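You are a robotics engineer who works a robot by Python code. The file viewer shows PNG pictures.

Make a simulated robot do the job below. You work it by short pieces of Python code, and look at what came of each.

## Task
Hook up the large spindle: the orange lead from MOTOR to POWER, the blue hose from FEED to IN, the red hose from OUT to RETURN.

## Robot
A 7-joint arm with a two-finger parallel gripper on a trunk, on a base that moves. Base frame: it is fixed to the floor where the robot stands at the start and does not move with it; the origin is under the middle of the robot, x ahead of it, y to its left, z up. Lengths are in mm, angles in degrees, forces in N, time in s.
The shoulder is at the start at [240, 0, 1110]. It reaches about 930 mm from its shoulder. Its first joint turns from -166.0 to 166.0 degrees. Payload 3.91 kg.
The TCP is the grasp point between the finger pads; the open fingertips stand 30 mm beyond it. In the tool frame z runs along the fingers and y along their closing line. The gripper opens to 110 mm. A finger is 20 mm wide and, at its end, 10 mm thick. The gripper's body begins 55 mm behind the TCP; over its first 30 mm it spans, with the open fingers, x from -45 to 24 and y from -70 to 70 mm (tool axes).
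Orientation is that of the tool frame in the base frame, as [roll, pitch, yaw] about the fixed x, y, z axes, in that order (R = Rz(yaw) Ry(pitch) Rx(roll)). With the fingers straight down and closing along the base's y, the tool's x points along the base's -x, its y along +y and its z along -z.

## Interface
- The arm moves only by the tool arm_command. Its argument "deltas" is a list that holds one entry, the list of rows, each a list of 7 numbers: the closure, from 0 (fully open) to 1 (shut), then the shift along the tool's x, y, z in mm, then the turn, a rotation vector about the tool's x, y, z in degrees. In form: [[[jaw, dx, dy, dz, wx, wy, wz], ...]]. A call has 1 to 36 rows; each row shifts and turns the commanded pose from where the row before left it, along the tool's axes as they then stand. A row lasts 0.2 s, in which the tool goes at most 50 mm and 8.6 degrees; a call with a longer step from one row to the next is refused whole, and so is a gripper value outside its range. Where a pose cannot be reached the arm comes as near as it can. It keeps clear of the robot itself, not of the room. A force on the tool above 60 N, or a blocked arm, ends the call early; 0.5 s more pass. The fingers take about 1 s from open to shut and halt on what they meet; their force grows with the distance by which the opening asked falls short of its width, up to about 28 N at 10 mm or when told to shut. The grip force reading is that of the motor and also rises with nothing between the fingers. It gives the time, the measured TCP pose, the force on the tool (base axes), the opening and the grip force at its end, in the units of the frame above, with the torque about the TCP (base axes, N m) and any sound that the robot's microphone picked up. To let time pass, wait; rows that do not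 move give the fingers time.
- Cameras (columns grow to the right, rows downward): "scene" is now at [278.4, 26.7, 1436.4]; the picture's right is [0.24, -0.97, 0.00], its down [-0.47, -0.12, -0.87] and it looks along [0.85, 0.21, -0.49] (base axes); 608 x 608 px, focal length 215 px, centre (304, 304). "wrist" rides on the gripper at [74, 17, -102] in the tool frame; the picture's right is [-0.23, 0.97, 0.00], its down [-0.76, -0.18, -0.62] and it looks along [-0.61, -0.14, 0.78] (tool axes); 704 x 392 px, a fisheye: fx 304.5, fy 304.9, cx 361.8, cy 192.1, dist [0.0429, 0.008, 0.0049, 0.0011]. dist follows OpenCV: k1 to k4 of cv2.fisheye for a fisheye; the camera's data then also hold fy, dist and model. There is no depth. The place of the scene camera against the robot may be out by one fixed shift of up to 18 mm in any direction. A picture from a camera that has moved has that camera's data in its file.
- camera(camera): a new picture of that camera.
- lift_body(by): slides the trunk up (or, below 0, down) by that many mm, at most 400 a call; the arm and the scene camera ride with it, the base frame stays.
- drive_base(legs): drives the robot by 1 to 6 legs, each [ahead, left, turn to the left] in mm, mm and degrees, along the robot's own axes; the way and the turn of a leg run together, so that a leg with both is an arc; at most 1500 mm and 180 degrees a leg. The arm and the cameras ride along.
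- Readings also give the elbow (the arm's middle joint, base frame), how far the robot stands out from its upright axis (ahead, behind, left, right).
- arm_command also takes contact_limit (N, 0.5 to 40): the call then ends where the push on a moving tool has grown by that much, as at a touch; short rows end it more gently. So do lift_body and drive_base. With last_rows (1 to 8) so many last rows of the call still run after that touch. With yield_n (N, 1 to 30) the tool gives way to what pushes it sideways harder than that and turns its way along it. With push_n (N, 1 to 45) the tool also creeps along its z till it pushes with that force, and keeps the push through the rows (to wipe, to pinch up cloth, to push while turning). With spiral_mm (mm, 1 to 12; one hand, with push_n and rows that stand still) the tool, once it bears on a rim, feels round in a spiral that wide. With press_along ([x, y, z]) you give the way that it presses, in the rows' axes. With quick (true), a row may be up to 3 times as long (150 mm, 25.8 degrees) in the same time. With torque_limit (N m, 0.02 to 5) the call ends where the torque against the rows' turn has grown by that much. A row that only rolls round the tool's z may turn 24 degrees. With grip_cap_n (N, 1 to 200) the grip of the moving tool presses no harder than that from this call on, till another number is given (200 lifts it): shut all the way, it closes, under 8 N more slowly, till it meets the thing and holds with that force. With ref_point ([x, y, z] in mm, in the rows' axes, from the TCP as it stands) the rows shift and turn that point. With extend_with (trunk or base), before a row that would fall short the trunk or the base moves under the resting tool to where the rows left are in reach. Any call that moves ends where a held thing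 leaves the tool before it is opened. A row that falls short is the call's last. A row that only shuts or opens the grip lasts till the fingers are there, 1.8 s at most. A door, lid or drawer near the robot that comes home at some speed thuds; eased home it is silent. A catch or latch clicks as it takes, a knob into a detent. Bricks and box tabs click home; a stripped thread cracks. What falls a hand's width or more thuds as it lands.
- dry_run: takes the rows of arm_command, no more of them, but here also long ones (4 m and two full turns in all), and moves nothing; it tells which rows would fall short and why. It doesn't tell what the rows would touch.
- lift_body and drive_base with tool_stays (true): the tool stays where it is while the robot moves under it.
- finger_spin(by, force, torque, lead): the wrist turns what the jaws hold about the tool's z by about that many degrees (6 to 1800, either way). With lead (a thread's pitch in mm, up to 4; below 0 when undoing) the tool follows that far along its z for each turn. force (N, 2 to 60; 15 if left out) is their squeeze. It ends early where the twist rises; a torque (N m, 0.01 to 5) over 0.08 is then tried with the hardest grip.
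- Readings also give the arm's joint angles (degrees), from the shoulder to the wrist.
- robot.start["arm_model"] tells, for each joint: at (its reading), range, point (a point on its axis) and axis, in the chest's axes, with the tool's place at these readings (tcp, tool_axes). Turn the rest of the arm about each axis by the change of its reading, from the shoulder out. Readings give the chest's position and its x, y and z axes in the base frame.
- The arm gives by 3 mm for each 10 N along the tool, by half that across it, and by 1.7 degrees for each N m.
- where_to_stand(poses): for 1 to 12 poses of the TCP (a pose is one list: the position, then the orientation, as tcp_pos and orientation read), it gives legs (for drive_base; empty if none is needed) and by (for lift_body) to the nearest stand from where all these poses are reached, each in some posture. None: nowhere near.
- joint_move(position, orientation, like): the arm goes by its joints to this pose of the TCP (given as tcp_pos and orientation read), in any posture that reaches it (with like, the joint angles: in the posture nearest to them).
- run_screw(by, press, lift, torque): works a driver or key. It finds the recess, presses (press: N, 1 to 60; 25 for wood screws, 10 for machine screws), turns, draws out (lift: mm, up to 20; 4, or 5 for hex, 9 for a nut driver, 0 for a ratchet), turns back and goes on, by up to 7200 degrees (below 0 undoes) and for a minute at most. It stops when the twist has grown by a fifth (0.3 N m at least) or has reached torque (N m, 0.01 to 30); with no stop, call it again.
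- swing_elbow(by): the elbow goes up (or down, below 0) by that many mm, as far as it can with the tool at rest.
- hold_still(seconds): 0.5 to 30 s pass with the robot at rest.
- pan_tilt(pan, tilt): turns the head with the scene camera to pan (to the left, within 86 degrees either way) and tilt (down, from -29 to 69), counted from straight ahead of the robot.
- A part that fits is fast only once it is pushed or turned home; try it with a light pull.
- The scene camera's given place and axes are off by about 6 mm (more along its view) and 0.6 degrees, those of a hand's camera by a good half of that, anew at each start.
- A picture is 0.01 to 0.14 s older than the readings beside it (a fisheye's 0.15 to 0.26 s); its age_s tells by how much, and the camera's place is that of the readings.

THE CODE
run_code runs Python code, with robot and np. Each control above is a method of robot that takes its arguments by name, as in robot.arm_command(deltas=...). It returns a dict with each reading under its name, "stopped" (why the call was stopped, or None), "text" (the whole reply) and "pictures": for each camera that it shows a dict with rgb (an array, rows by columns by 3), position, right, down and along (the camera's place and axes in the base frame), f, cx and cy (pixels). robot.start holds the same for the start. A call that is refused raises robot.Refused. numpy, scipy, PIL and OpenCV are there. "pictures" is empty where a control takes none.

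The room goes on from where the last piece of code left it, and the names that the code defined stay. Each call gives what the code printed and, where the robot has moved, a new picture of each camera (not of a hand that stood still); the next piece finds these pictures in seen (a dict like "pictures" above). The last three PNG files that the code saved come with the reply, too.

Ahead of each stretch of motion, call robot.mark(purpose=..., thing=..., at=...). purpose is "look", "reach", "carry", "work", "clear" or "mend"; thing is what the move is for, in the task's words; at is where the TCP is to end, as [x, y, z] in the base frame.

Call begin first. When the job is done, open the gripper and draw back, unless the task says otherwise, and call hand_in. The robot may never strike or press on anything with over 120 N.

Request:
begin()

```text
The code runs in /workdir/runs/start0.
clock: 0.0
tcp_pos: [382.9, -291.7, 1169.6]
orientation: [-180.0, 0.0, 180.0]
wrist_force: [-0.1, 0.9, -0.1]
wrist_torque: [0.04, 0.03, -0.03]
opening: 109.8
finger_force: 0.1
joint angles: [-1.0, 106.3, 53.8, 120.6, 55.6, 110.2, 48.8]
elbow: [581.1, -22.8, 1231.1]
trunk travel left (down, up): [-625.0, 57.0]
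robot x, y, heading: [0.1, 0.6, 0.1]
stands out: [655.0, 340.0, 340.0, 360.0]
chest position: [140.5, 0.5, 1108.9]
chest axes: [[1.0, 0.0, 0.0], [0.0, 1.0, 0.0], [0.0, 0.0, 1.0]]
head pan, tilt: [13.9, 29.1]
at 0 s; pictures: scene, wrist
```

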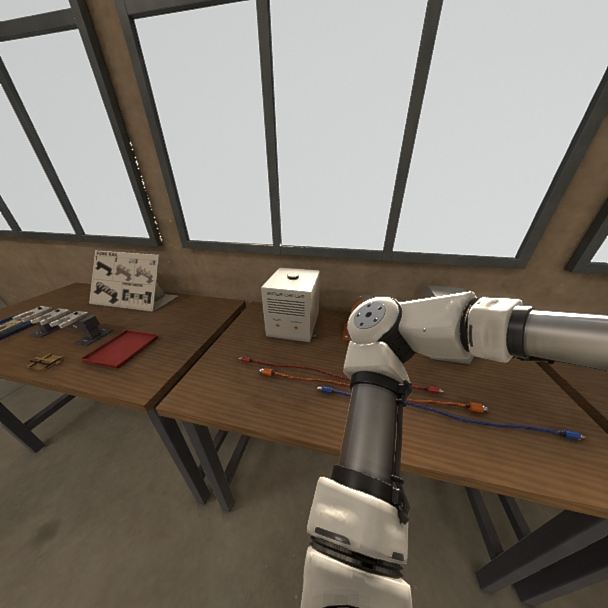

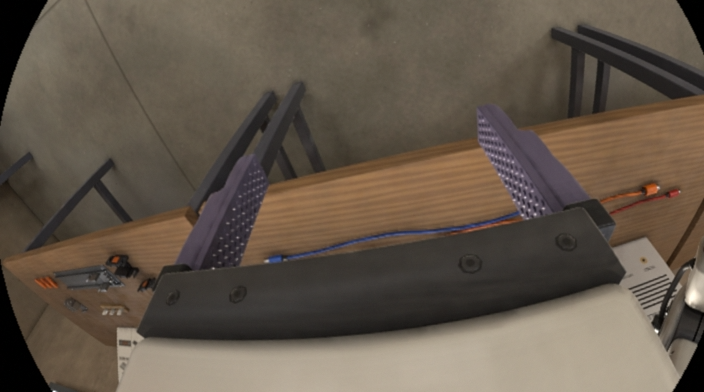

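```python
import json, PIL.Image as I
s=robot.start
for k,v in s.items():
    if k not in('pictures','text'): print(k, v)
for k,p in s['pictures'].items():
    print(k,{a:b for a,b in p.items() if a!='rgb'})
im=I.fromarray(s['pictures']['scene']['rgb']).crop((200,230,608,480)).resize((1632,1000),I.LANCZOS); im.save('a.png')
print([m for m in dir(robot) if not m.startswith('_')])
```

```text
stopped None
clock 0.0
tcp_pos [382.9, -291.7, 1169.6]
orientation [-180.0, 0.0, 180.0]
wrist_force [-0.1, 0.9, -0.1]
wrist_torque [0.04, 0.03, -0.03]
opening 109.8
finger_force 0.1
joint angles [-1.0, 106.3, 53.8, 120.6, 55.6, 110.2, 48.8]
elbow [581.1, -22.8, 1231.1]
trunk travel left (down, up) [-625.0, 57.0]
robot x, y, heading [0.1, 0.6, 0.1]
stands out [655.0, 340.0, 340.0, 360.0]
chest position [140.5, 0.5, 1108.9]
chest axes [[1.0, 0.0, 0.0], [0.0, 1.0, 0.0], [0.0, 0.0, 1.0]]
head pan, tilt [13.9, 29.1]
arm_model {'at': [-1.01, 106.3, 53.76, 120.63, 55.6, 110.17, 48.76], 'range': [[-164.0, 164.0], [-66.0, 124.0], [-147.0, 147.0], [2.0, 147.0], [-164.0, 164.0], [-115.0, 115.0], [-172.0, 172.0]], 'point': [[100.0, 0.0, 100.0], [100.0, 0.0, 0.0], [203.6, 1.8, 30.3], [440.1, -22.5, 121.1], [395.2, -117.7, 179.6], [243.5, -290.3, 264.1], [243.5, -290.4, 194.1]], 'axis': [[0.0, 0.0, -1.0], [0.0176, -0.9998, 0.0], [0.9597, 0.0169, 0.2807], [0.2368, -0.5871, -0.7741], [-0.6194, -0.7051, 0.3453], [0.7514, -0.6599, 0.0004], [0.0, -0.0006, -1.0]], 'slides': [False, False, False, False, False, False, False], 'tcp': [243.5, -290.5, 59.1], 'tool_axes': [[-1.0, 0.0008, 0.0], [0.0008, 1.0, -0.0006], [0.0, -0.0006, -1.0]]}
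scene {'position': array([ 278.4,   26.7, 1436.4]), 'right': array([ 0.2395, -0.9709,  0.    ]), 'down': array([-0.4725, -0.1165, -0.8736]), 'along': array([ 0.8482,  0.2092, -0.4866]), 'f': 214.8, 'cx': 304.0, 'cy': 304.0, 'age_s': 0.048}
wrist {'position': array([ 309.2, -273.3, 1272.1]), 'right': array([2.271e-01, 9.739e-01, 9.000e-04]), 'down': array([ 0.7612, -0.178 ,  0.6237]), 'along': array([ 0.6076, -0.141 , -0.7817]), 'f': 304.5, 'cx': 361.8, 'cy': 192.1, 'fy': 304.9, 'dist': array([0.0429, 0.008 , 0.0049, 0.0011]), 'model': 'fisheye', 'age_s': 0.219}
['Refused', 'start']
at 0 s; pictures: a.png
```

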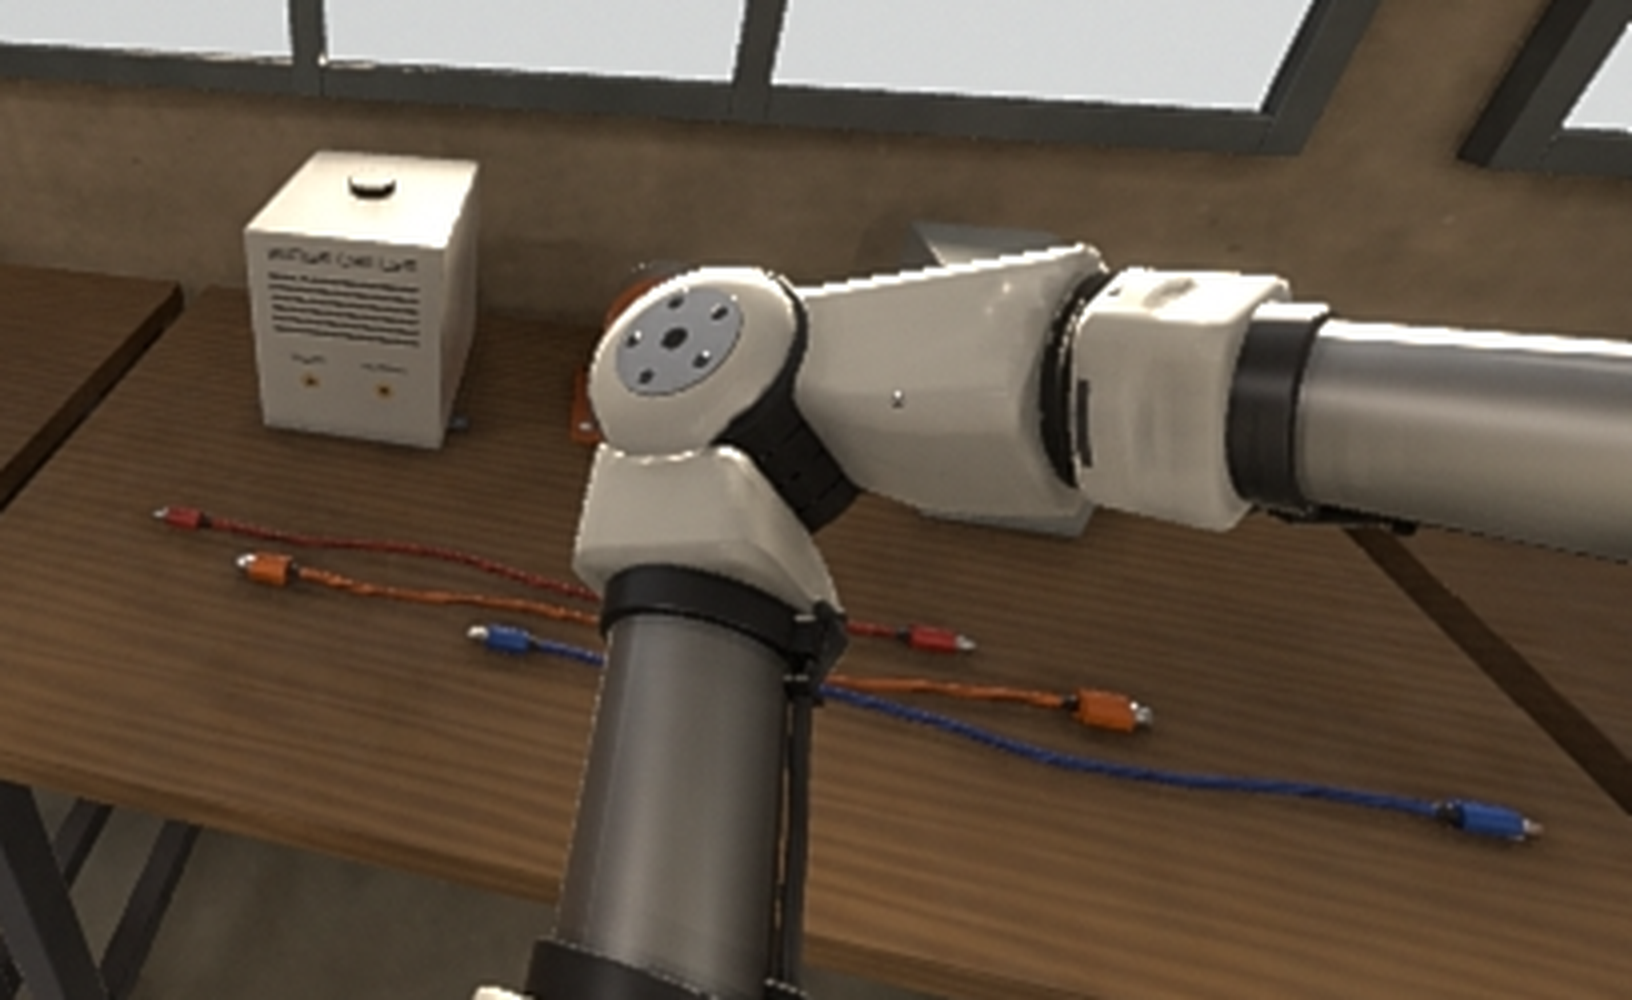

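```python
import cv2
from scipy.spatial.transform import Rotation as Rot
np.set_printoptions(precision=1,suppress=True)
def ray(p,u,v):
    if p.get('model')=='fisheye':
        K=np.array([[p['f'],0,p['cx']],[0,p['fy'],p['cy']],[0,0,1.]])
        x=(u-p['cx'])/p['f']; y=(v-p['cy'])/p['fy']; td=np.hypot(x,y); th=td; k=p['dist']
        for _ in range(20):
            f=th*(1+k[0]*th**2+k[1]*th**4+k[2]*th**6+k[3]*th**8)-td
            th-=f/(1+3*k[0]*th**2+5*k[1]*th**4+7*k[2]*th**6+9*k[3]*th**8)
        sn=np.sin(th)/max(td,1e-9); d=np.array([x*sn,y*sn,np.cos(th)])
    else:
        d=np.array([(u-p['cx'])/p['f'],(v-p['cy'])/p['f'],1.])
    d=d[0]*np.array(p['right'])+d[1]*np.array(p['down'])+d[2]*np.array(p['along'])
    return np.array(p['position'],float),d/np.linalg.norm(d)
def proj(p,X):
    X=np.array(X,float)-p['position']; x,y,z=X@p['right'],X@p['down'],X@p['along']
    if p.get('model')=='fisheye':
        r=np.hypot(x,y); th=np.arctan2(r,z); k=p['dist']; td=th*(1+k[0]*th**2+k[1]*th**4+k[2]*th**6+k[3]*th**8)
        return np.array([p['cx']+p['f']*td*x/r,p['cy']+p['fy']*td*y/r])
    return np.array([p['cx']+p['f']*x/z,p['cy']+p['f']*y/z])
def onpl(p,u,v,val,ax=2):
    o,d=ray(p,u,v); return o+d*(val-o[ax])/d[ax]
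def tri(*obs):
    A=np.zeros((3,3));b=np.zeros(3);rs=[]
    for p,u,v in obs:
        o,d=ray(p,u,v);M=np.eye(3)-np.outer(d,d);A+=M;b+=M@o;rs.append((o,M))
    X=np.linalg.solve(A,b); return X,[round(float(np.linalg.norm(M@(X-o))),1) for o,M in rs]
def crop(p,box,s,name,grid=0):
    from PIL import ImageDraw
    im=I.fromarray(p['rgb']).crop(box); im=im.resize((im.width*s,im.height*s),I.BICUBIC)
    if grid:
        d=ImageDraw.Draw(im)
        for u in range(-(-box[0]//grid)*grid,box[2],grid):
            x=(u-box[0]+.5)*s; d.line([x,0,x,8],fill=(255,255,0)); d.text((x+2,8),str(u),fill=(255,255,0))
        for v in range(-(-box[1]//grid)*grid,box[3],grid):
            y=(v-box[1]+.5)*s; d.line([0,y,8,y],fill=(255,255,0)); d.text((10,y-4),str(v),fill=(255,255,0))
    im.save(name)
S0=s['pictures']['scene'];W0=s['pictures']['wrist']
print(tri((S0,572.5,434.5),(W0,276,260)))
print(tri((S0,267,372),(W0,651,189.5)))
print(tri((S0,245.5,359),(W0,671,193)))
print(tri((S0,277,325),(W0,643,260)))
crop(W0,(500,130,704,350),5,'a.png',20)
crop(W0,(0,150,352,392),4,'b.png',20)
```

```text
(array([ 746.6, -558.2,  883.1]), [0.1, 0.1])
(array([747.1, 270.5, 888.2]), [2.7, 2.7])
(array([795.9, 377. , 874.6]), [4.6, 4.6])
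(array([945.7, 304.8, 938.5]), [2.9, 2.9])
at 0 s; pictures: a.png, b.png
```

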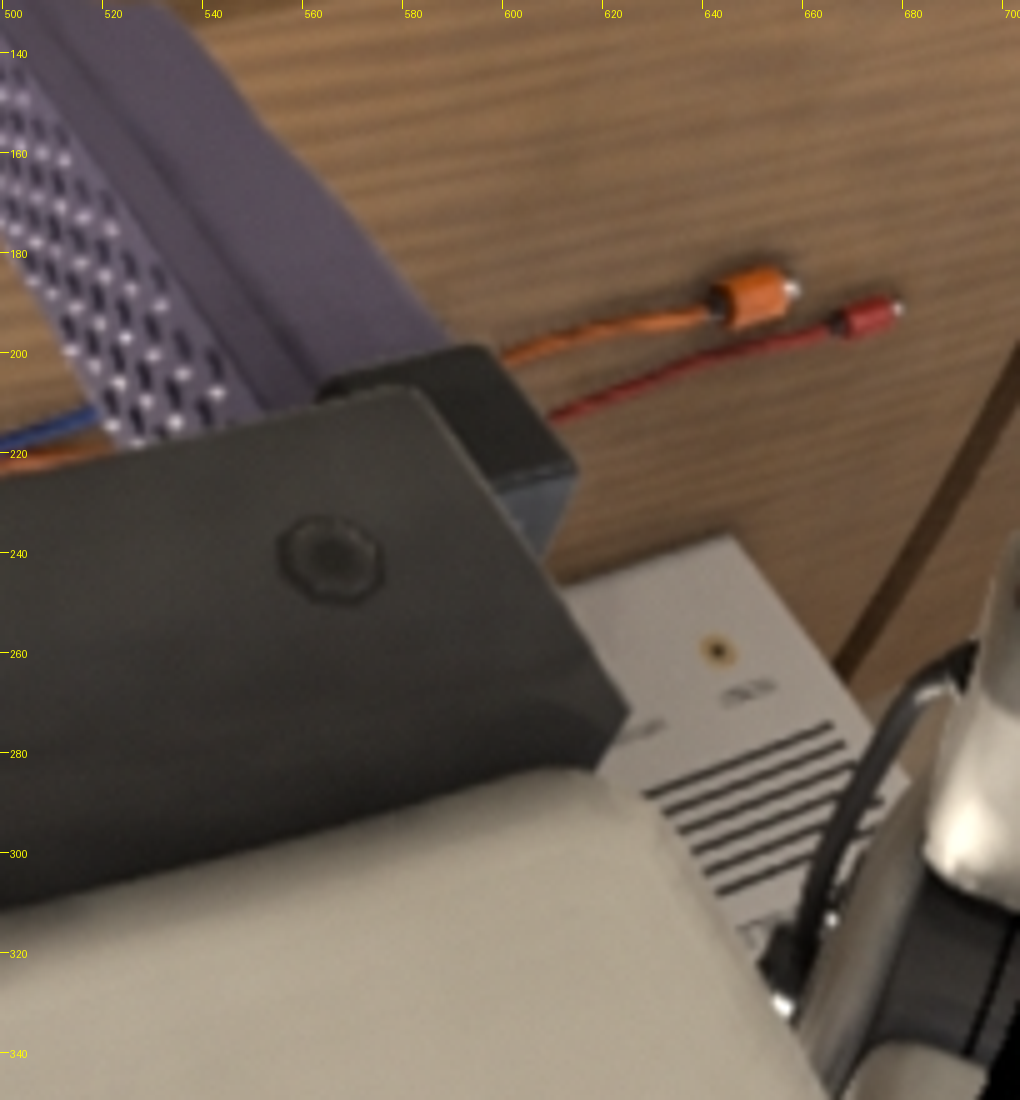

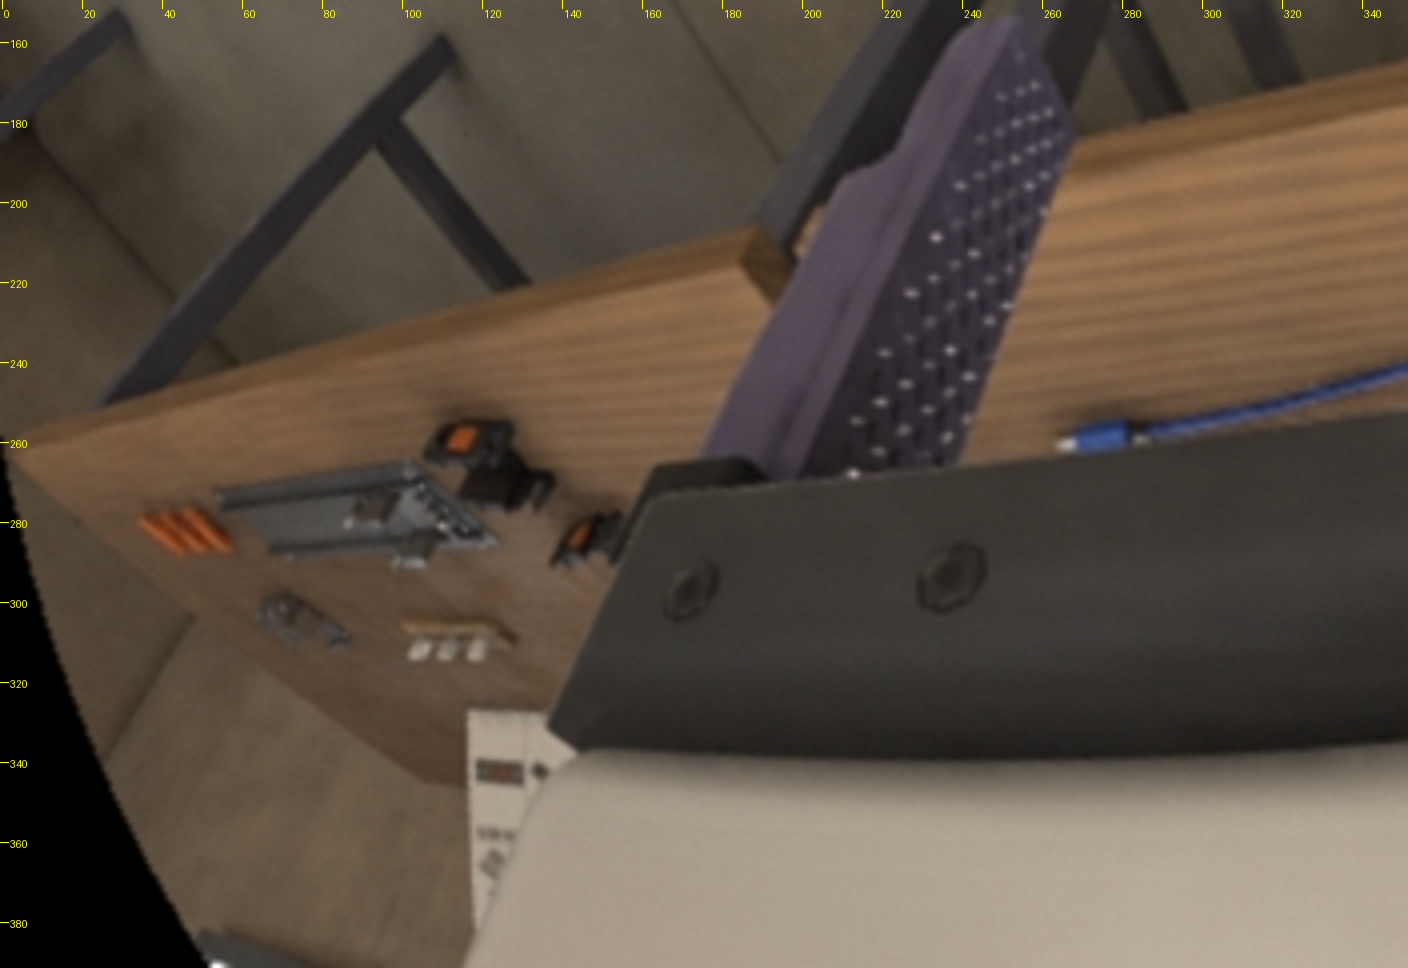

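```python
for n,(u,v) in dict(redL=(245.5,359),redR=(433,389.5),orL=(267,372),orR=(476.5,407),blL=(326.5,389.5),blR=(572.5,434.5)).items():
    print(n,onpl(S0,u,v,882))
for n,(u,v) in dict(chFL=(266,336),chFR=(310,341.5),chBR=(318,310),grayFR=(470,364),grayFL=(430,359),spFL=(343,340),edgeL=(157,408),edgeR=(600,505),backL=(252,302)).items():
    print(n,onpl(S0,u,v,870))
AM=s['arm_model']
def fk(q,chest):
    P=np.array(AM['point'],float);A=np.array(AM['axis'],float);T=np.array(AM['tcp'],float);R=np.array(AM['tool_axes'],float).T
    P=P.copy();A=A.copy()
    for i in range(7):
        r=Rot.from_rotvec(A[i]/np.linalg.norm(A[i])*np.radians(q[i]-AM['at'][i])).as_matrix()
        P[i+1:]=(P[i+1:]-P[i])@r.T+P[i];A[i+1:]=A[i+1:]@r.T;T=r@(T-P[i])+P[i];R=r@R
    return T+chest,R,P+chest
print(fk(AM['at'],np.array(s['chest position'])))
def Rg(head,t):
    # head: direction (deg) in which the plug points; t: lean of the fingers toward it
    h=np.radians(head);t=np.radians(t);f=np.array([np.cos(h),np.sin(h),0]);up=np.array([0,0,1.])
    z=f*np.sin(t)-up*np.cos(t);x=-f*np.cos(t)-up*np.sin(t);return np.c_[x,np.cross(z,x),z]
def eul(R): return Rot.from_matrix(R).as_euler('xyz',degrees=True)
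def Rof(o): return Rot.from_euler('xyz',o,degrees=True).as_matrix()
def rows_to(p0,R0,way,jaw,step=40,ang=7.5):
    rows=[];p=np.array(p0,float);R=R0.copy()
    for (p1,R1) in way:
        p1=np.array(p1,float);rv=Rot.from_matrix(R.T@R1).as_rotvec()
        n=int(max(1,np.ceil(np.linalg.norm(p1-p)/step),np.ceil(np.degrees(np.linalg.norm(rv))/ang)))
        dp=(p1-p)/n;dr=Rot.from_rotvec(rv/n).as_matrix()
        for i in range(n):
            rows.append([jaw,*map(float,R.T@dp),*map(float,np.degrees(rv/n))]);R=R@dr
        p=p1
    return rows
p0=np.array(s['tcp_pos']);R0=Rof(s['orientation'])
for tgt in [([745,-270,1000],Rg(-90,25)),([745,260,1000],Rg(90,25))]:
    r=robot.dry_run(deltas=[rows_to(p0,R0,[tgt],0)]);print(r['text'])
```

```text
redL [795.1 373.1 882. ]
redR [ 812.6 -252.6  882. ]
orL [755.9 273.4 882. ]
orR [ 776.8 -356.8  882. ]
blL [733.7  67.3 882. ]
blR [ 747.3 -559.2  882. ]
chFL [953.8 360.6 870. ]
chFR [962.9 170.  870. ]
chBR [1221.2  184.8  870. ]
grayFR [ 977.1 -418.   870. ]
grayFL [ 970.3 -284.4  870. ]
spFL [1005.4   38.7  870. ]
edgeL [562.1 535.6 870. ]
edgeR [ 598.1 -510.9  870. ]
backL [1219.1  553.9  870. ]
(array([ 384., -290., 1168.]), array([[-1.,  0.,  0.],
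       [ 0.,  1., -0.],
       [ 0., -0., -1.]]), array([[ 240.5,    0.5, 1208.9],
       [ 240.5,    0.5, 1108.9],
       [ 344.1,    2.3, 1139.2],
       [ 580.6,  -22. , 1230. ],
       [ 535.7, -117.2, 1288.5],
       [ 384. , -289.8, 1373. ],
       [ 384. , -289.9, 1303. ]]))
would fall short: row 11, 12, 13 (row 11: joint 7 at its end (1 is at the shoulder); short by 11.0 mm and 3.0 degrees; another posture of the arm reaches the last pose; with extend_with the robot looks for a place from which the rows are in reach)
every row is in reach
at 0 s; pictures: scene, wrist
```

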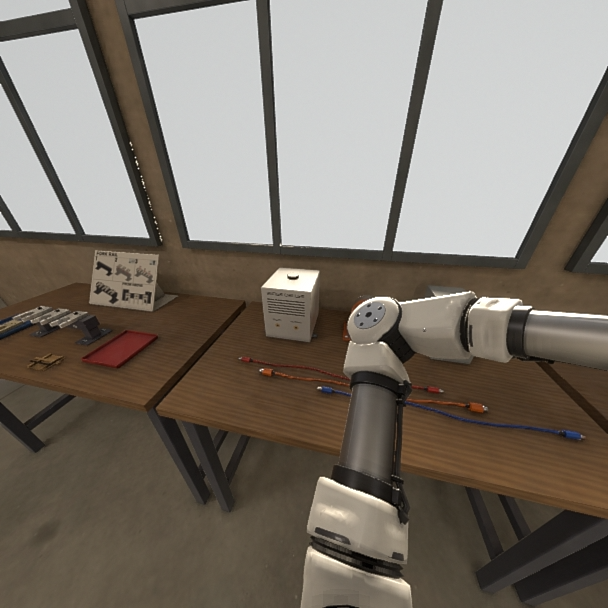

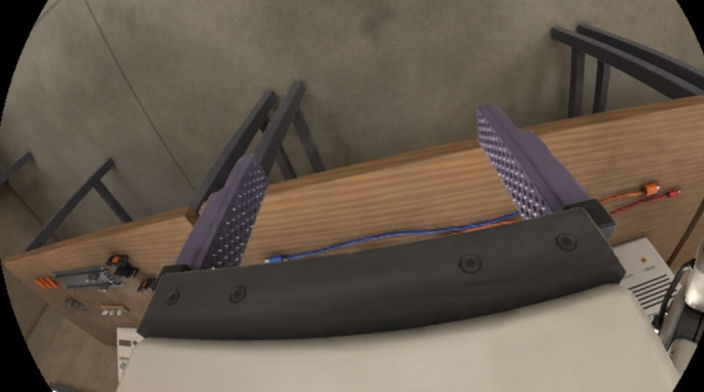

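```python
from scipy.optimize import least_squares
LIM=np.array(AM['range'])
CH=np.array(s['chest position'])
def swivel(P):
    S_,E_,W_=P[1],P[3],P[5];a=(W_-S_)/np.linalg.norm(W_-S_);u=np.array([0,0,1.])-a*a[2];u/=np.linalg.norm(u);l=np.cross(u,a)
    e=E_-S_;return np.degrees(np.arctan2(e@l,e@u))   # 0 up, +90 left, -90 right
def ik(p,R,sw,q0,ch=CH):
    def f(q):
        T,Rq,P=fk(q,ch);return np.r_[T-p,200*Rot.from_matrix(R.T@Rq).as_rotvec(),((swivel(P)-sw+180)%360-180)*1.]
    r=least_squares(f,np.clip(q0,LIM[:,0]+.1,LIM[:,1]-.1),bounds=(LIM[:,0],LIM[:,1]),max_nfev=60)
    return r.x,np.linalg.norm(r.fun)
q0=np.array(AM['at'])
print('now',swivel(fk(q0,CH)[2]))
keys=dict(start=(p0,R0),orR=([777,-350,900],Rg(-90,25)),motor=([940,-350,960],Rg(0,25)),orL=([756,265,900],Rg(90,25)),sp=([970,0,960],Rg(0,25)),feed=([920,305,960],Rg(0,25)))
for n,(p,R) in keys.items():
    print(n)
    for sw in (150,120,90,60,30,0,-30,-60,-90,-120):
        best=None
        for g in (q0,[0,90,sw,80,-sw/2,60,48],[0,90,sw,80,0,60,-100],[0,90,sw,80,0,60,140]):
            q,e=ik(np.array(p,float),R,sw,np.array(g,float))
            if e<1: best=q;break
        if best is not None: print('  ',sw,best,fk(best,CH)[2][3])
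```

```text
now 92.74721361846625
start
   90 [ -2.  108.4  54.7 120.3  54.7 108.4  50. ] [ 576.5  -16.5 1241.8]
orR
   150 [   3.    54.3   38.    79.6  -52.6 -101.9   35.4] [547.5 -37.2 921.5]
   120 [-10.1  69.5  67.5  79.6 -76.4 -84.7  27.2] [583.   28.2 995.8]
   90 [-13.6  88.3  91.4  79.6 -99.5 -65.6  26.5] [ 598.5   50.9 1097.4]
   60 [  -9.2  106.9  115.3   79.6 -127.8  -48.1   35.6] [ 590.    24.8 1198.9]
   30 [   4.1  121.6  144.1   79.6   11.3   37.9 -120.6] [ 559.7  -43.2 1273.3]
   -30 [  48.3  121.6 -144.1   79.6  -68.2   56.9  -75.6] [ 470.  -225.7 1273.3]
   -60 [  61.6  106.9 -115.3   79.6   87.1  -75.7  107.8] [ 434.6 -291.1 1198.9]
   -90 [  66.    88.3  -91.4   79.6 -115.7   94.2  -76.9] [ 419.  -313.9 1097.4]
   -120 [  62.5   69.5  -67.5   79.6 -141.5  109.1  -89. ] [ 427.5 -287.7  995.8]
motor
   150 [ 20.7  77.5  30.7  35.7 163.7  88.5 143.3] [ 569.  -143.1 1060.9]
   120 [ 14.3  84.1  60.4  35.7 135.6  83.9 135.4] [ 581.7 -118.  1089. ]
   90 [ 11.9  92.8  89.1  35.7 107.9  76.2 130.5] [ 585.  -108.1 1127.3]
   60 [ 14.  101.7 118.   35.7  79.4  67.1 129.9] [ 578.2 -116.  1165.7]
   -60 [  45.5  101.7 -117.9   35.7  -53.5   59.9  163.5] [ 512.2 -231.5 1165.7]
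   -90 [ 47.6  92.8 -89.1  35.7 -83.7  68.4 167.2] [ 508.8 -241.4 1127.3]
   -120 [  45.2   84.1  -60.4   35.7 -112.    77.4  165.9] [ 515.6 -233.5 1089. ]
orL
   90 [-65.7  88.3  91.8  93.3 114.1  99.8  64. ] [ 420.8  313.9 1097.3]
   60 [-60.9 109.5 113.4  93.3  93.3  78.7  58.9] [ 435.9  285.4 1216. ]
   -60 [  22.9  109.5 -113.4   93.3  -54.2   45.6  143.1] [ 570.1 -103.3 1215.9]
   -90 [ 27.6  88.3 -91.8  93.3 -80.8  65.7 153.2] [ 575.7 -135.  1097.3]
   -120 [  24.1   66.9  -70.1   93.3 -101.5   87.4  152.7] [ 560.5 -106.6  978.7]
sp
   150 [-17.3  65.2  33.3  65.5 152.1  97.1 164.2] [570.2  82.7 984.8]
   120 [-28.6  77.2  62.4  65.4 126.3  86.6 152. ] [ 566.8  143.  1045. ]
   90 [-32.7  92.8  88.2  65.4 102.2  71.9 145.3] [ 562.   165.1 1127.3]
   60 [-29.6 108.5 114.2  65.4  76.7  55.8 145.5] [ 557.3  143.1 1209.6]
   30 [-18.4 121.  144.4  65.4  44.3  41.7 156. ] [ 553.8   82.7 1269.9]
   -30 [  18.4  121.  -144.4   65.4  -44.2   41.7 -156.1] [ 553.7  -82.2 1269.9]
   -60 [  29.6  108.5 -114.2   65.4  -76.6   55.8 -145.6] [ 557.1 -142.5 1209.6]
   -90 [  32.8   92.8  -88.2   65.4 -102.1   71.9 -145.4] [ 561.8 -164.6 1127.3]
   -120 [  28.7   77.2  -62.4   65.4 -126.3   86.5 -152.1] [ 566.5 -142.5 1045. ]
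feed
   150 [-41.9  68.9  32.4  56.5 -39.1 -92.7  10.4] [ 511.1  217.8 1006.9]
   120 [-51.9  79.2  61.7  56.5 -65.2 -81.6   1.8] [ 485.2  261.9 1057.8]
   30 [ -42.7  117.3  145.8   56.6   24.9   44.6 -163.3] [ 499.1  211.7 1247.9]
   -30 [ -11.7  117.3 -145.8   56.6  -53.5   51.7 -127.4] [ 562.9   87.7 1247.9]
   -60 [  -1.9  106.6 -115.6   56.5   96.8  -64.8   58.7] [ 588.7   43.7 1196.9]
   -90 [  1.1  92.8 -88.5  56.5  70.7 -78.8  57.1] [ 600.6   28.8 1127.3]
   -120 [ -2.5  79.2 -61.7  56.5  44.8 -90.7  49.5] [ 595.5   47.2 1057.8]
at 0 s; pictures: none, as the robot has not moved
```

```python
pA=np.array([670,-290,1040.]);RA=Rg(0,33)
for sw in (110,90,75,60,-60,-90):
    g=[0,90,sw,90,-70 if sw>0 else 110,-70,-40]
    q,e=ik(pA,RA,sw,np.array(g,float));print(sw,q,round(e,2),fk(q,CH)[2][3])
qA,e=ik(pA,RA,75,np.array([0,90,80,90,-70,-70,-40.]))
for a in np.linspace(0,1,9):
    T,R,P=fk(q0+(qA-q0)*a,CH);print(round(a,2),T,R[:,2],P[3],P[5])
print(eul(RA))
```

```text
110 [ -12.1   82.6   69.   115.8  -56.5 -115.   -88. ] 2.39 [ 598.1   43.5 1075.2]
90 [ -16.2   97.1   78.6  115.7  -68.3 -101.9  -95.4] 0.0 [ 592.4   66.4 1160.4]
75 [-17.9 109.7  86.2 115.7 -76.7 -89.8 -99.2] 0.0 [ 573.1   70.8 1232.4]
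60 [ -17.8  122.4   94.2  115.7  -84.5  -77.3 -101.3] 0.0 [ 542.    60.5 1299.5]
-60 [102.7 122.4 -94.2 115.7 112.1 -40.7  11.1] 0.0 [ 207.8 -305.2 1299.5]
-90 [101.   97.1 -78.5 115.7  91.9 -65.5  17.7] 0.0 [ 206.5 -355.9 1160.4]
0.0 [ 384. -290. 1168.] [ 0. -0. -1.] [ 580.6  -22.  1230. ] [ 384.  -289.8 1373. ]
0.12 [ 305.  -319.2 1176.4] [-0.5 -0.1 -0.9] [ 581.   -10.9 1230.5] [ 402.7 -299.7 1355.5]
0.25 [ 259.1 -361.6 1226.4] [-0.8 -0.3 -0.5] [ 581.     0.4 1231. ] [ 422.8 -307.1 1337.1]
0.38 [ 274.  -421.9 1286.7] [-0.8 -0.5 -0.2] [ 580.7   11.8 1231.3] [ 444.1 -311.8 1317.7]
0.5 [ 353.2 -483.5 1316.9] [-0.6 -0.8  0.1] [ 580.    23.3 1231.6] [ 466.3 -313.6 1297.6]
0.62 [ 472.  -516.3 1290.7] [-0.1 -1.   0.1] [ 578.9   35.  1231.9] [ 489.1 -312.4 1276.9]
0.75 [ 587.3 -493.9 1211.8] [ 0.4 -0.9 -0.2] [ 577.4   46.8 1232.1] [ 512.3 -308.2 1255.6]
0.88 [ 658.9 -411.3 1113.3] [ 0.6 -0.5 -0.6] [ 575.5   58.8 1232.3] [ 535.5 -300.7 1233.9]
1.0 [ 670. -290. 1040.] [ 0.5  0.  -0.8] [ 573.1   70.8 1232.4] [ 558.4 -290.  1211.9]
[180.  33. 180.]
at 0 s; pictures: none, as the robot has not moved
```

```python
robot.mark(purpose="reach",thing="orange lead",at=[777,-350,900])
qA,e=ik(pA,RA,85,np.array([0,90,80,90,-70,-70,-40.]))
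try:
    r=robot.joint_move(position=pA.tolist(),orientation=[180,33,180],like=qA.tolist());print(r['text'])
except robot.Refused as ex: print('refused',ex)
```

```text
clock: 5.3
tcp_pos: [670.4, -289.6, 1039.6]
orientation: [-179.8, 32.9, -179.9]
wrist_force: [0.1, -0.5, 0.3]
wrist_torque: [0.0, -0.02, -0.01]
opening: 109.8
finger_force: 0.1
joint angles: [-16.7, 98.0, 79.5, 116.0, -68.9, -100.5, -95.9]
elbow: [593.3, 68.7, 1167.1]
trunk travel left (down, up): [-625.0, 57.0]
robot x, y, heading: [0.1, 0.6, 0.1]
stands out: [695.0, 340.0, 340.0, 360.0]
chest position: [140.0, -0.4, 1112.0]
chest axes: [[1.0, 0.0, 0.0], [0.0, 1.0, 0.0001], [0.0, -0.0001, 1.0]]
head pan, tilt: [13.9, 29.1]
at 5 s; pictures: scene, wrist
```

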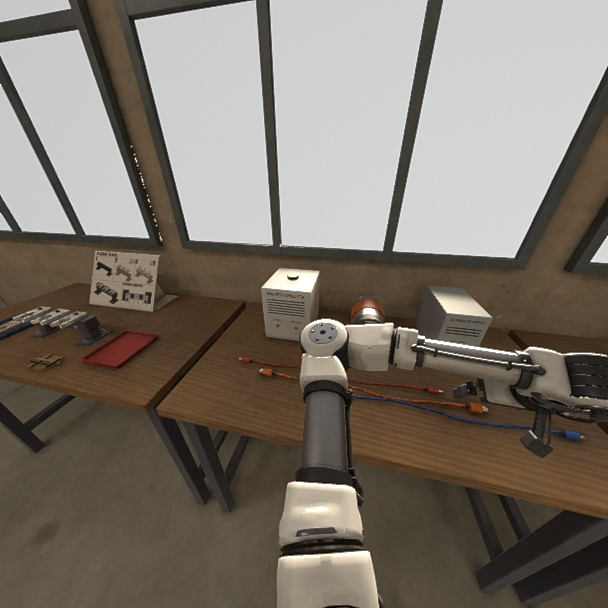

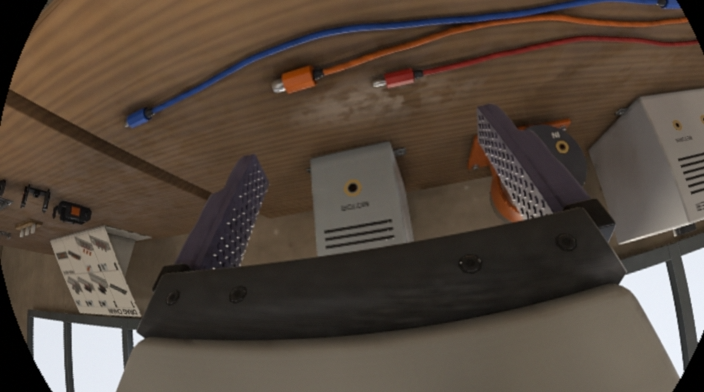

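```python
W1=seen['wrist'];S1=seen['scene']
def upright(p,target,fov,name,n=900,up=(0,0,1)):
    o=np.array(p['position']);a=np.array(target,float)-o;a/=np.linalg.norm(a);r=np.cross(a,up);r/=np.linalg.norm(r);d=np.cross(a,r)
    f=n/2/np.tan(np.radians(fov/2));g=(np.arange(n)-n/2+.5)/f;X,Y=np.meshgrid(g,g)
    D=a+X[...,None]*r+Y[...,None]*d
    x,y,z=D@p['right'],D@p['down'],D@p['along']
    if p.get('model')=='fisheye':
        rr=np.hypot(x,y);th=np.arctan2(rr,z);k=p['dist'];td=th*(1+k[0]*th**2+k[1]*th**4+k[2]*th**6+k[3]*th**8)
        U=p['cx']+p['f']*td*x/rr;V=p['cy']+p['fy']*td*y/rr
    else: U=p['cx']+p['f']*x/z;V=p['cy']+p['f']*y/z
    im=cv2.remap(np.ascontiguousarray(p['rgb']),U.astype('f4'),V.astype('f4'),cv2.INTER_CUBIC)
    if name: I.fromarray(im).save(name)
    return dict(rgb=im,position=o,right=r,down=d,along=a,f=f,cx=n/2-.5,cy=n/2-.5)
upright(W1,[980,130,950],45,'a.png')
crop(W1,(250,40,450,240),6,'b.png',10)
crop(S1,(330,270,608,470),5,'c.png',20)
```

```text
at 5 s; pictures: a.png, b.png, c.png
```

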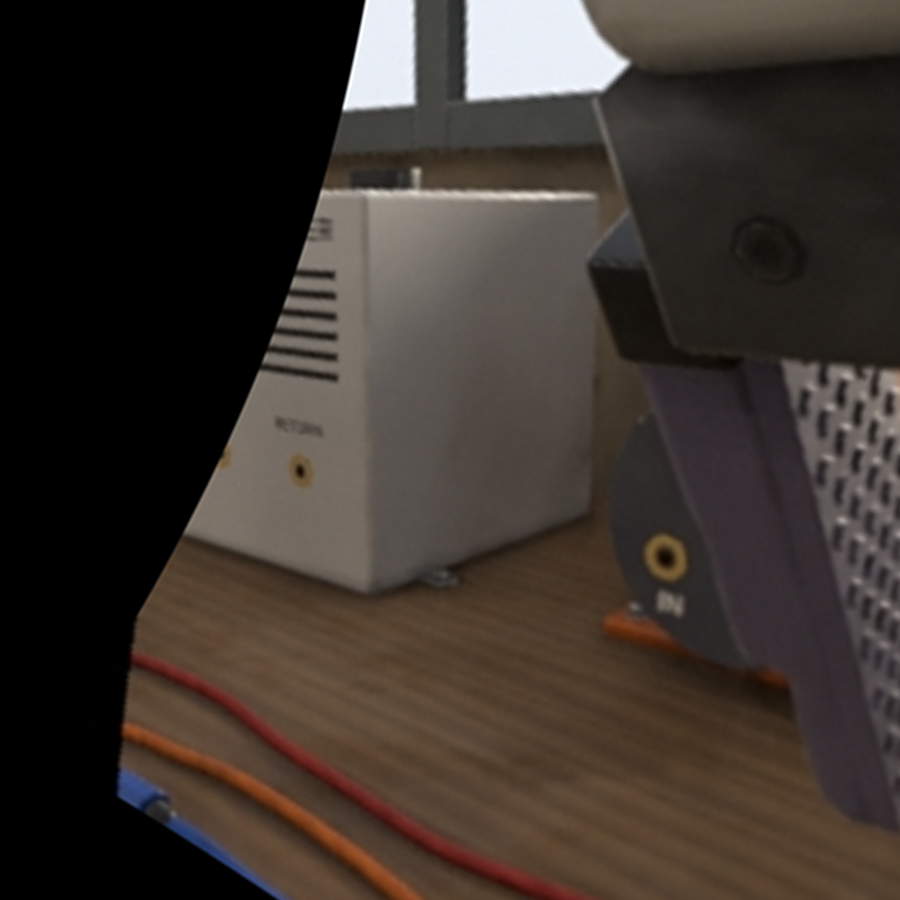

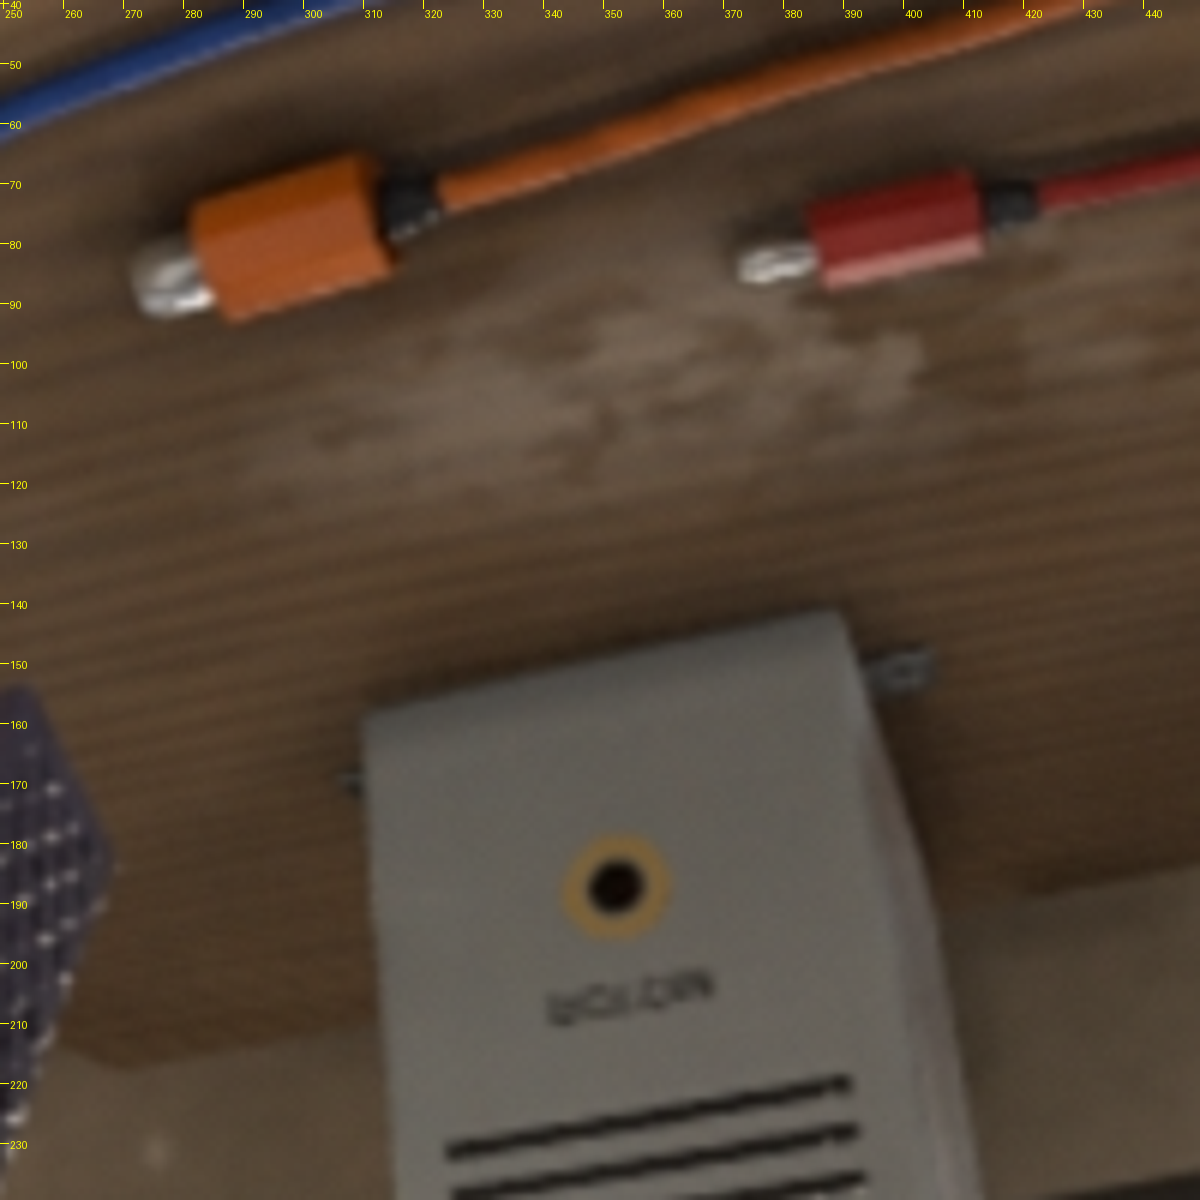

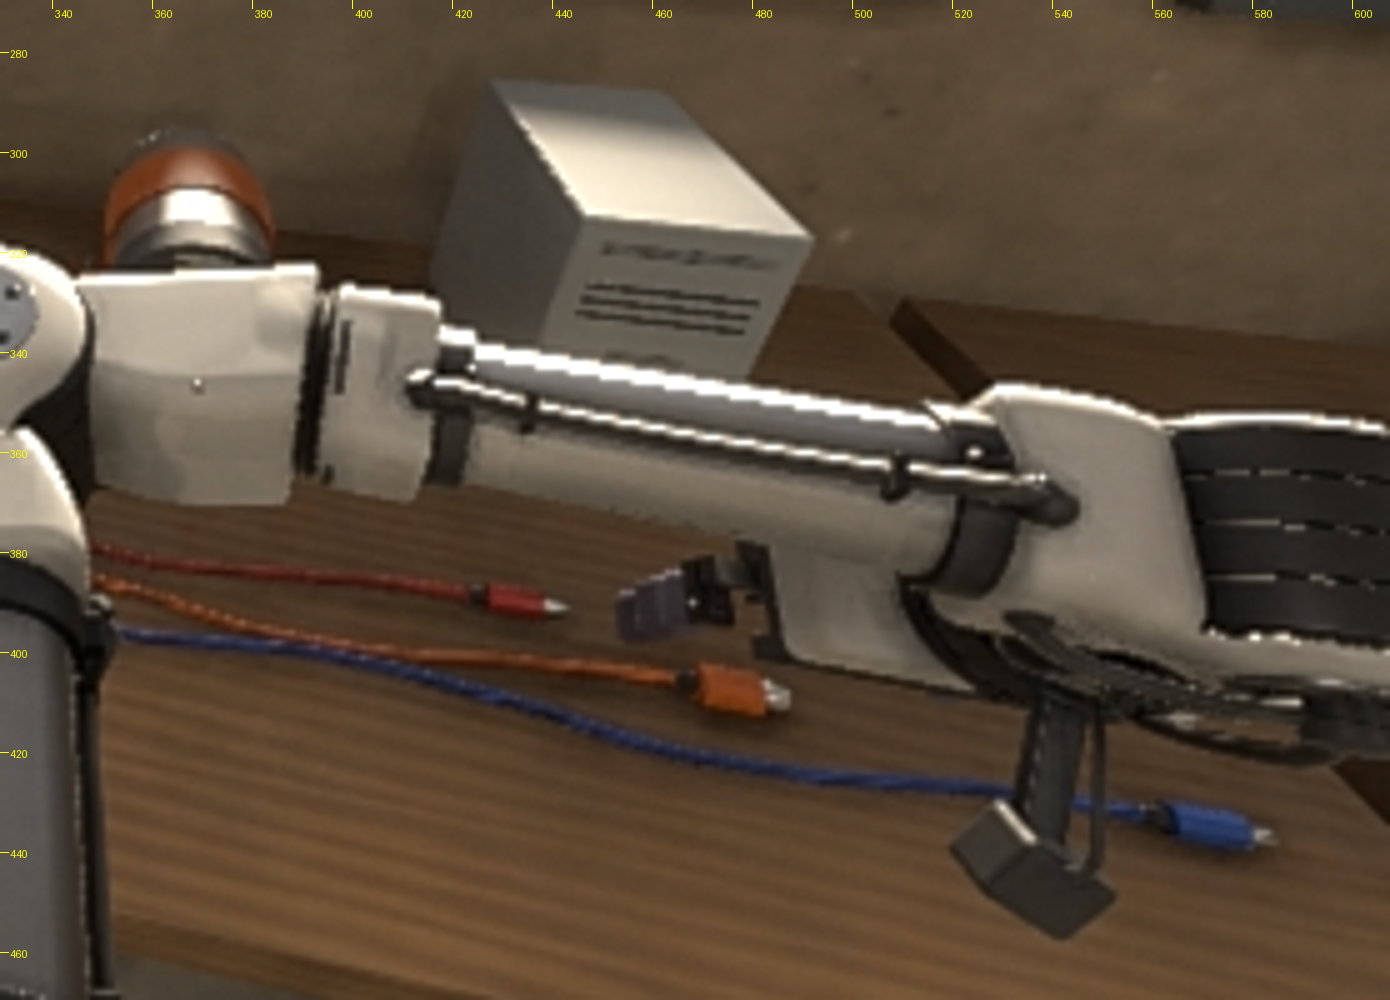

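```python
for n,a,b in [('or rear',(469,406.5),(312,75)),('or front',(482,408.3),(284,83)),('or tip',(487,409),(272.5,86.5)),('red rear',(427,388.8),(412,75)),('red front',(438,390.2),(385,80.5)),('red tip',(443,391),(372.5,83.5)),('blue',(571.5,434.5),(137,118))]:
    print(n,tri((S1,*a),(W1,*b)))
print('grayFR',tri((S0,470,364),(W1,309.5,158.5)))
print('RETURN',tri((S0,295.5,327.5),(W1,677.5,125)))
for z in (868,872,876):
  print(z,onpl(W1,309.5,158.5,z),onpl(W1,389,141,z))
for x in (965,970,975): print('MOTOR',onpl(W1,352,187,x,0),onpl(W1,347,187,x,0),onpl(W1,357,187,x,0))
for x in (950,970,990): print('IN',onpl(W1,562.5,147,x,0))
crop(W1,(460,80,704,260),6,'a.png',10)
```

```text
or rear (array([ 776.4, -339.1,  878.7]), [1.2, 1.2])
or front (array([ 772.7, -367.8,  884. ]), [2.4, 2.4])
or tip (array([ 775.9, -382.1,  881.4]), [2.5, 2.5])
red rear (array([ 820.8, -240.1,  870.8]), [2.0, 2.0])
red front (array([ 820.2, -270.6,  872.8]), [2.9, 2.9])
red tip (array([ 820.4, -284.7,  873.1]), [2.9, 2.9])
blue (array([ 787.8, -606.5,  836.7]), [1.1, 1.1])
grayFR (array([ 976.1, -415.1,  867.6]), [3.9, 3.9])
RETURN (array([958.5, 231.5, 928.5]), [4.0, 4.0])
868 [ 969.5 -410.4  868. ] [ 965.  -281.5  868. ]
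872 [ 961.8 -407.8  872. ] [ 957.4 -281.3  872. ]
876 [ 954.2 -405.2  876. ] [ 949.8 -281.1  876. ]
MOTOR [ 965.  -346.4  930.6] [ 965.  -353.8  929.1] [ 965. -339.  932.]
MOTOR [ 970.  -347.3  928.7] [ 970.  -354.8  927.2] [ 970.  -339.9  930.1]
MOTOR [ 975.  -348.2  926.8] [ 975.  -355.8  925.3] [ 975.  -340.7  928.2]
IN [950.  -27.7 932.6]
IN [970.  -15.5 924.9]
IN [990.   -3.2 917.2]
at 5 s; pictures: a.png
```

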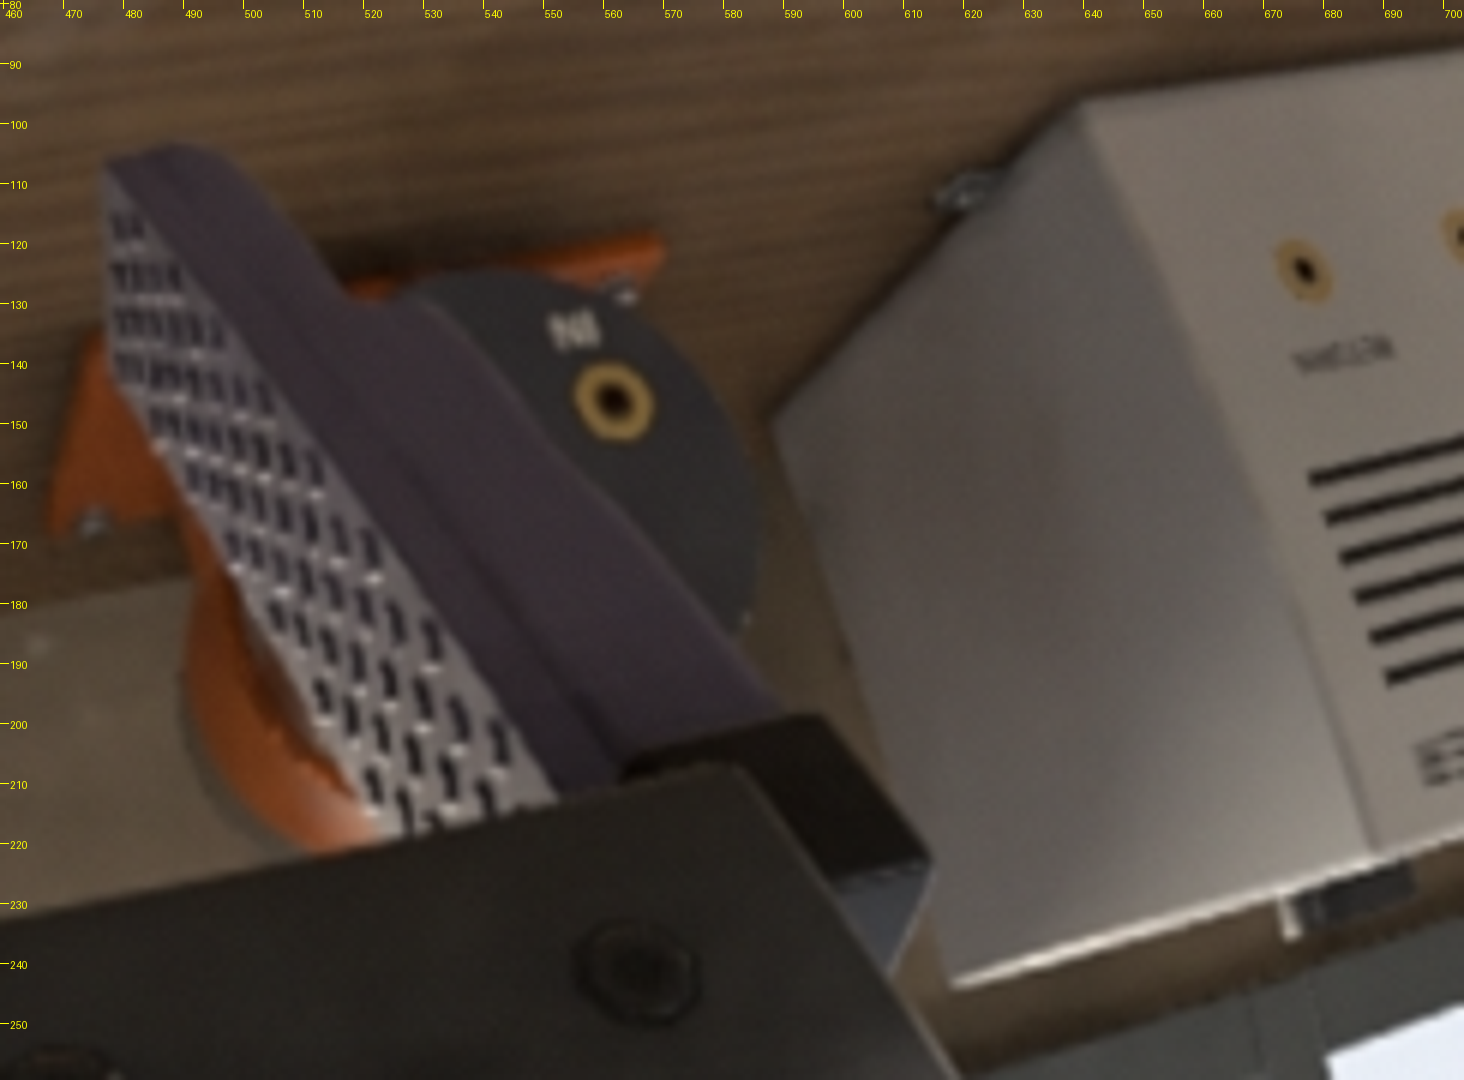

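```python
cur=r
def pose(r=None):
    r=r or cur; return np.array(r['tcp_pos'],float),Rof(r['orientation'])
def intool(p,r):
    P,R=pose(r);q=dict(p);q['position']=R.T@(np.array(p['position'])-P)
    for k in('right','down','along'): q[k]=R.T@np.array(p[k])
    return q
WT=intool(W1,cur);print({k:np.round(WT[k],3).tolist() for k in('position','right','down','along')})
crop(W1,(150,130,290,290),7,'a.png',10)
crop(W1,(460,90,620,240),7,'b.png',10)
for uv in [(254,154),(268,184),(241,268),(198,268)]: print(uv,onpl(WT,*uv,-55,1))
for uv in [(477,106),(478,141),(524,219),(552,212)]: print(uv,onpl(WT,*uv,55,1))
p,R=pose()
Rp=Rg(-90,25);G=np.array([775,-351,880.]);pg=G-25*Rp[:,2]
print(pg)
print(robot.dry_run(deltas=[rows_to(p,R,[(pg+[0,15,60],Rp),(pg,Rp),(pg+[0,0,60],Rp),([900,-347,951],Rg(0,25)),([940,-347,951],Rg(0,25))],0)])['text'])
```

```text
{'position': [73.414, 18.848, -102.109], 'right': [-0.227, 0.974, -0.001], 'down': [-0.762, -0.178, -0.622], 'along': [-0.606, -0.14, 0.783]}
(254, 154) [  7.9 -55.   31.7]
(268, 184) [-12.  -55.   30.9]
(241, 268) [-14.3 -55.  -26.1]
(198, 268) [  8.3 -55.  -43.8]
(477, 106) [18.4 55.  12. ]
(478, 141) [ 1.4 55.  12.1]
(524, 219) [  1.7  55.  -38.3]
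(552, 212) [ 17.7  55.  -52.2]
[ 775.  -340.4  902.7]
every row is in reach
at 5 s; pictures: scene, wrist, a.png, b.png
```

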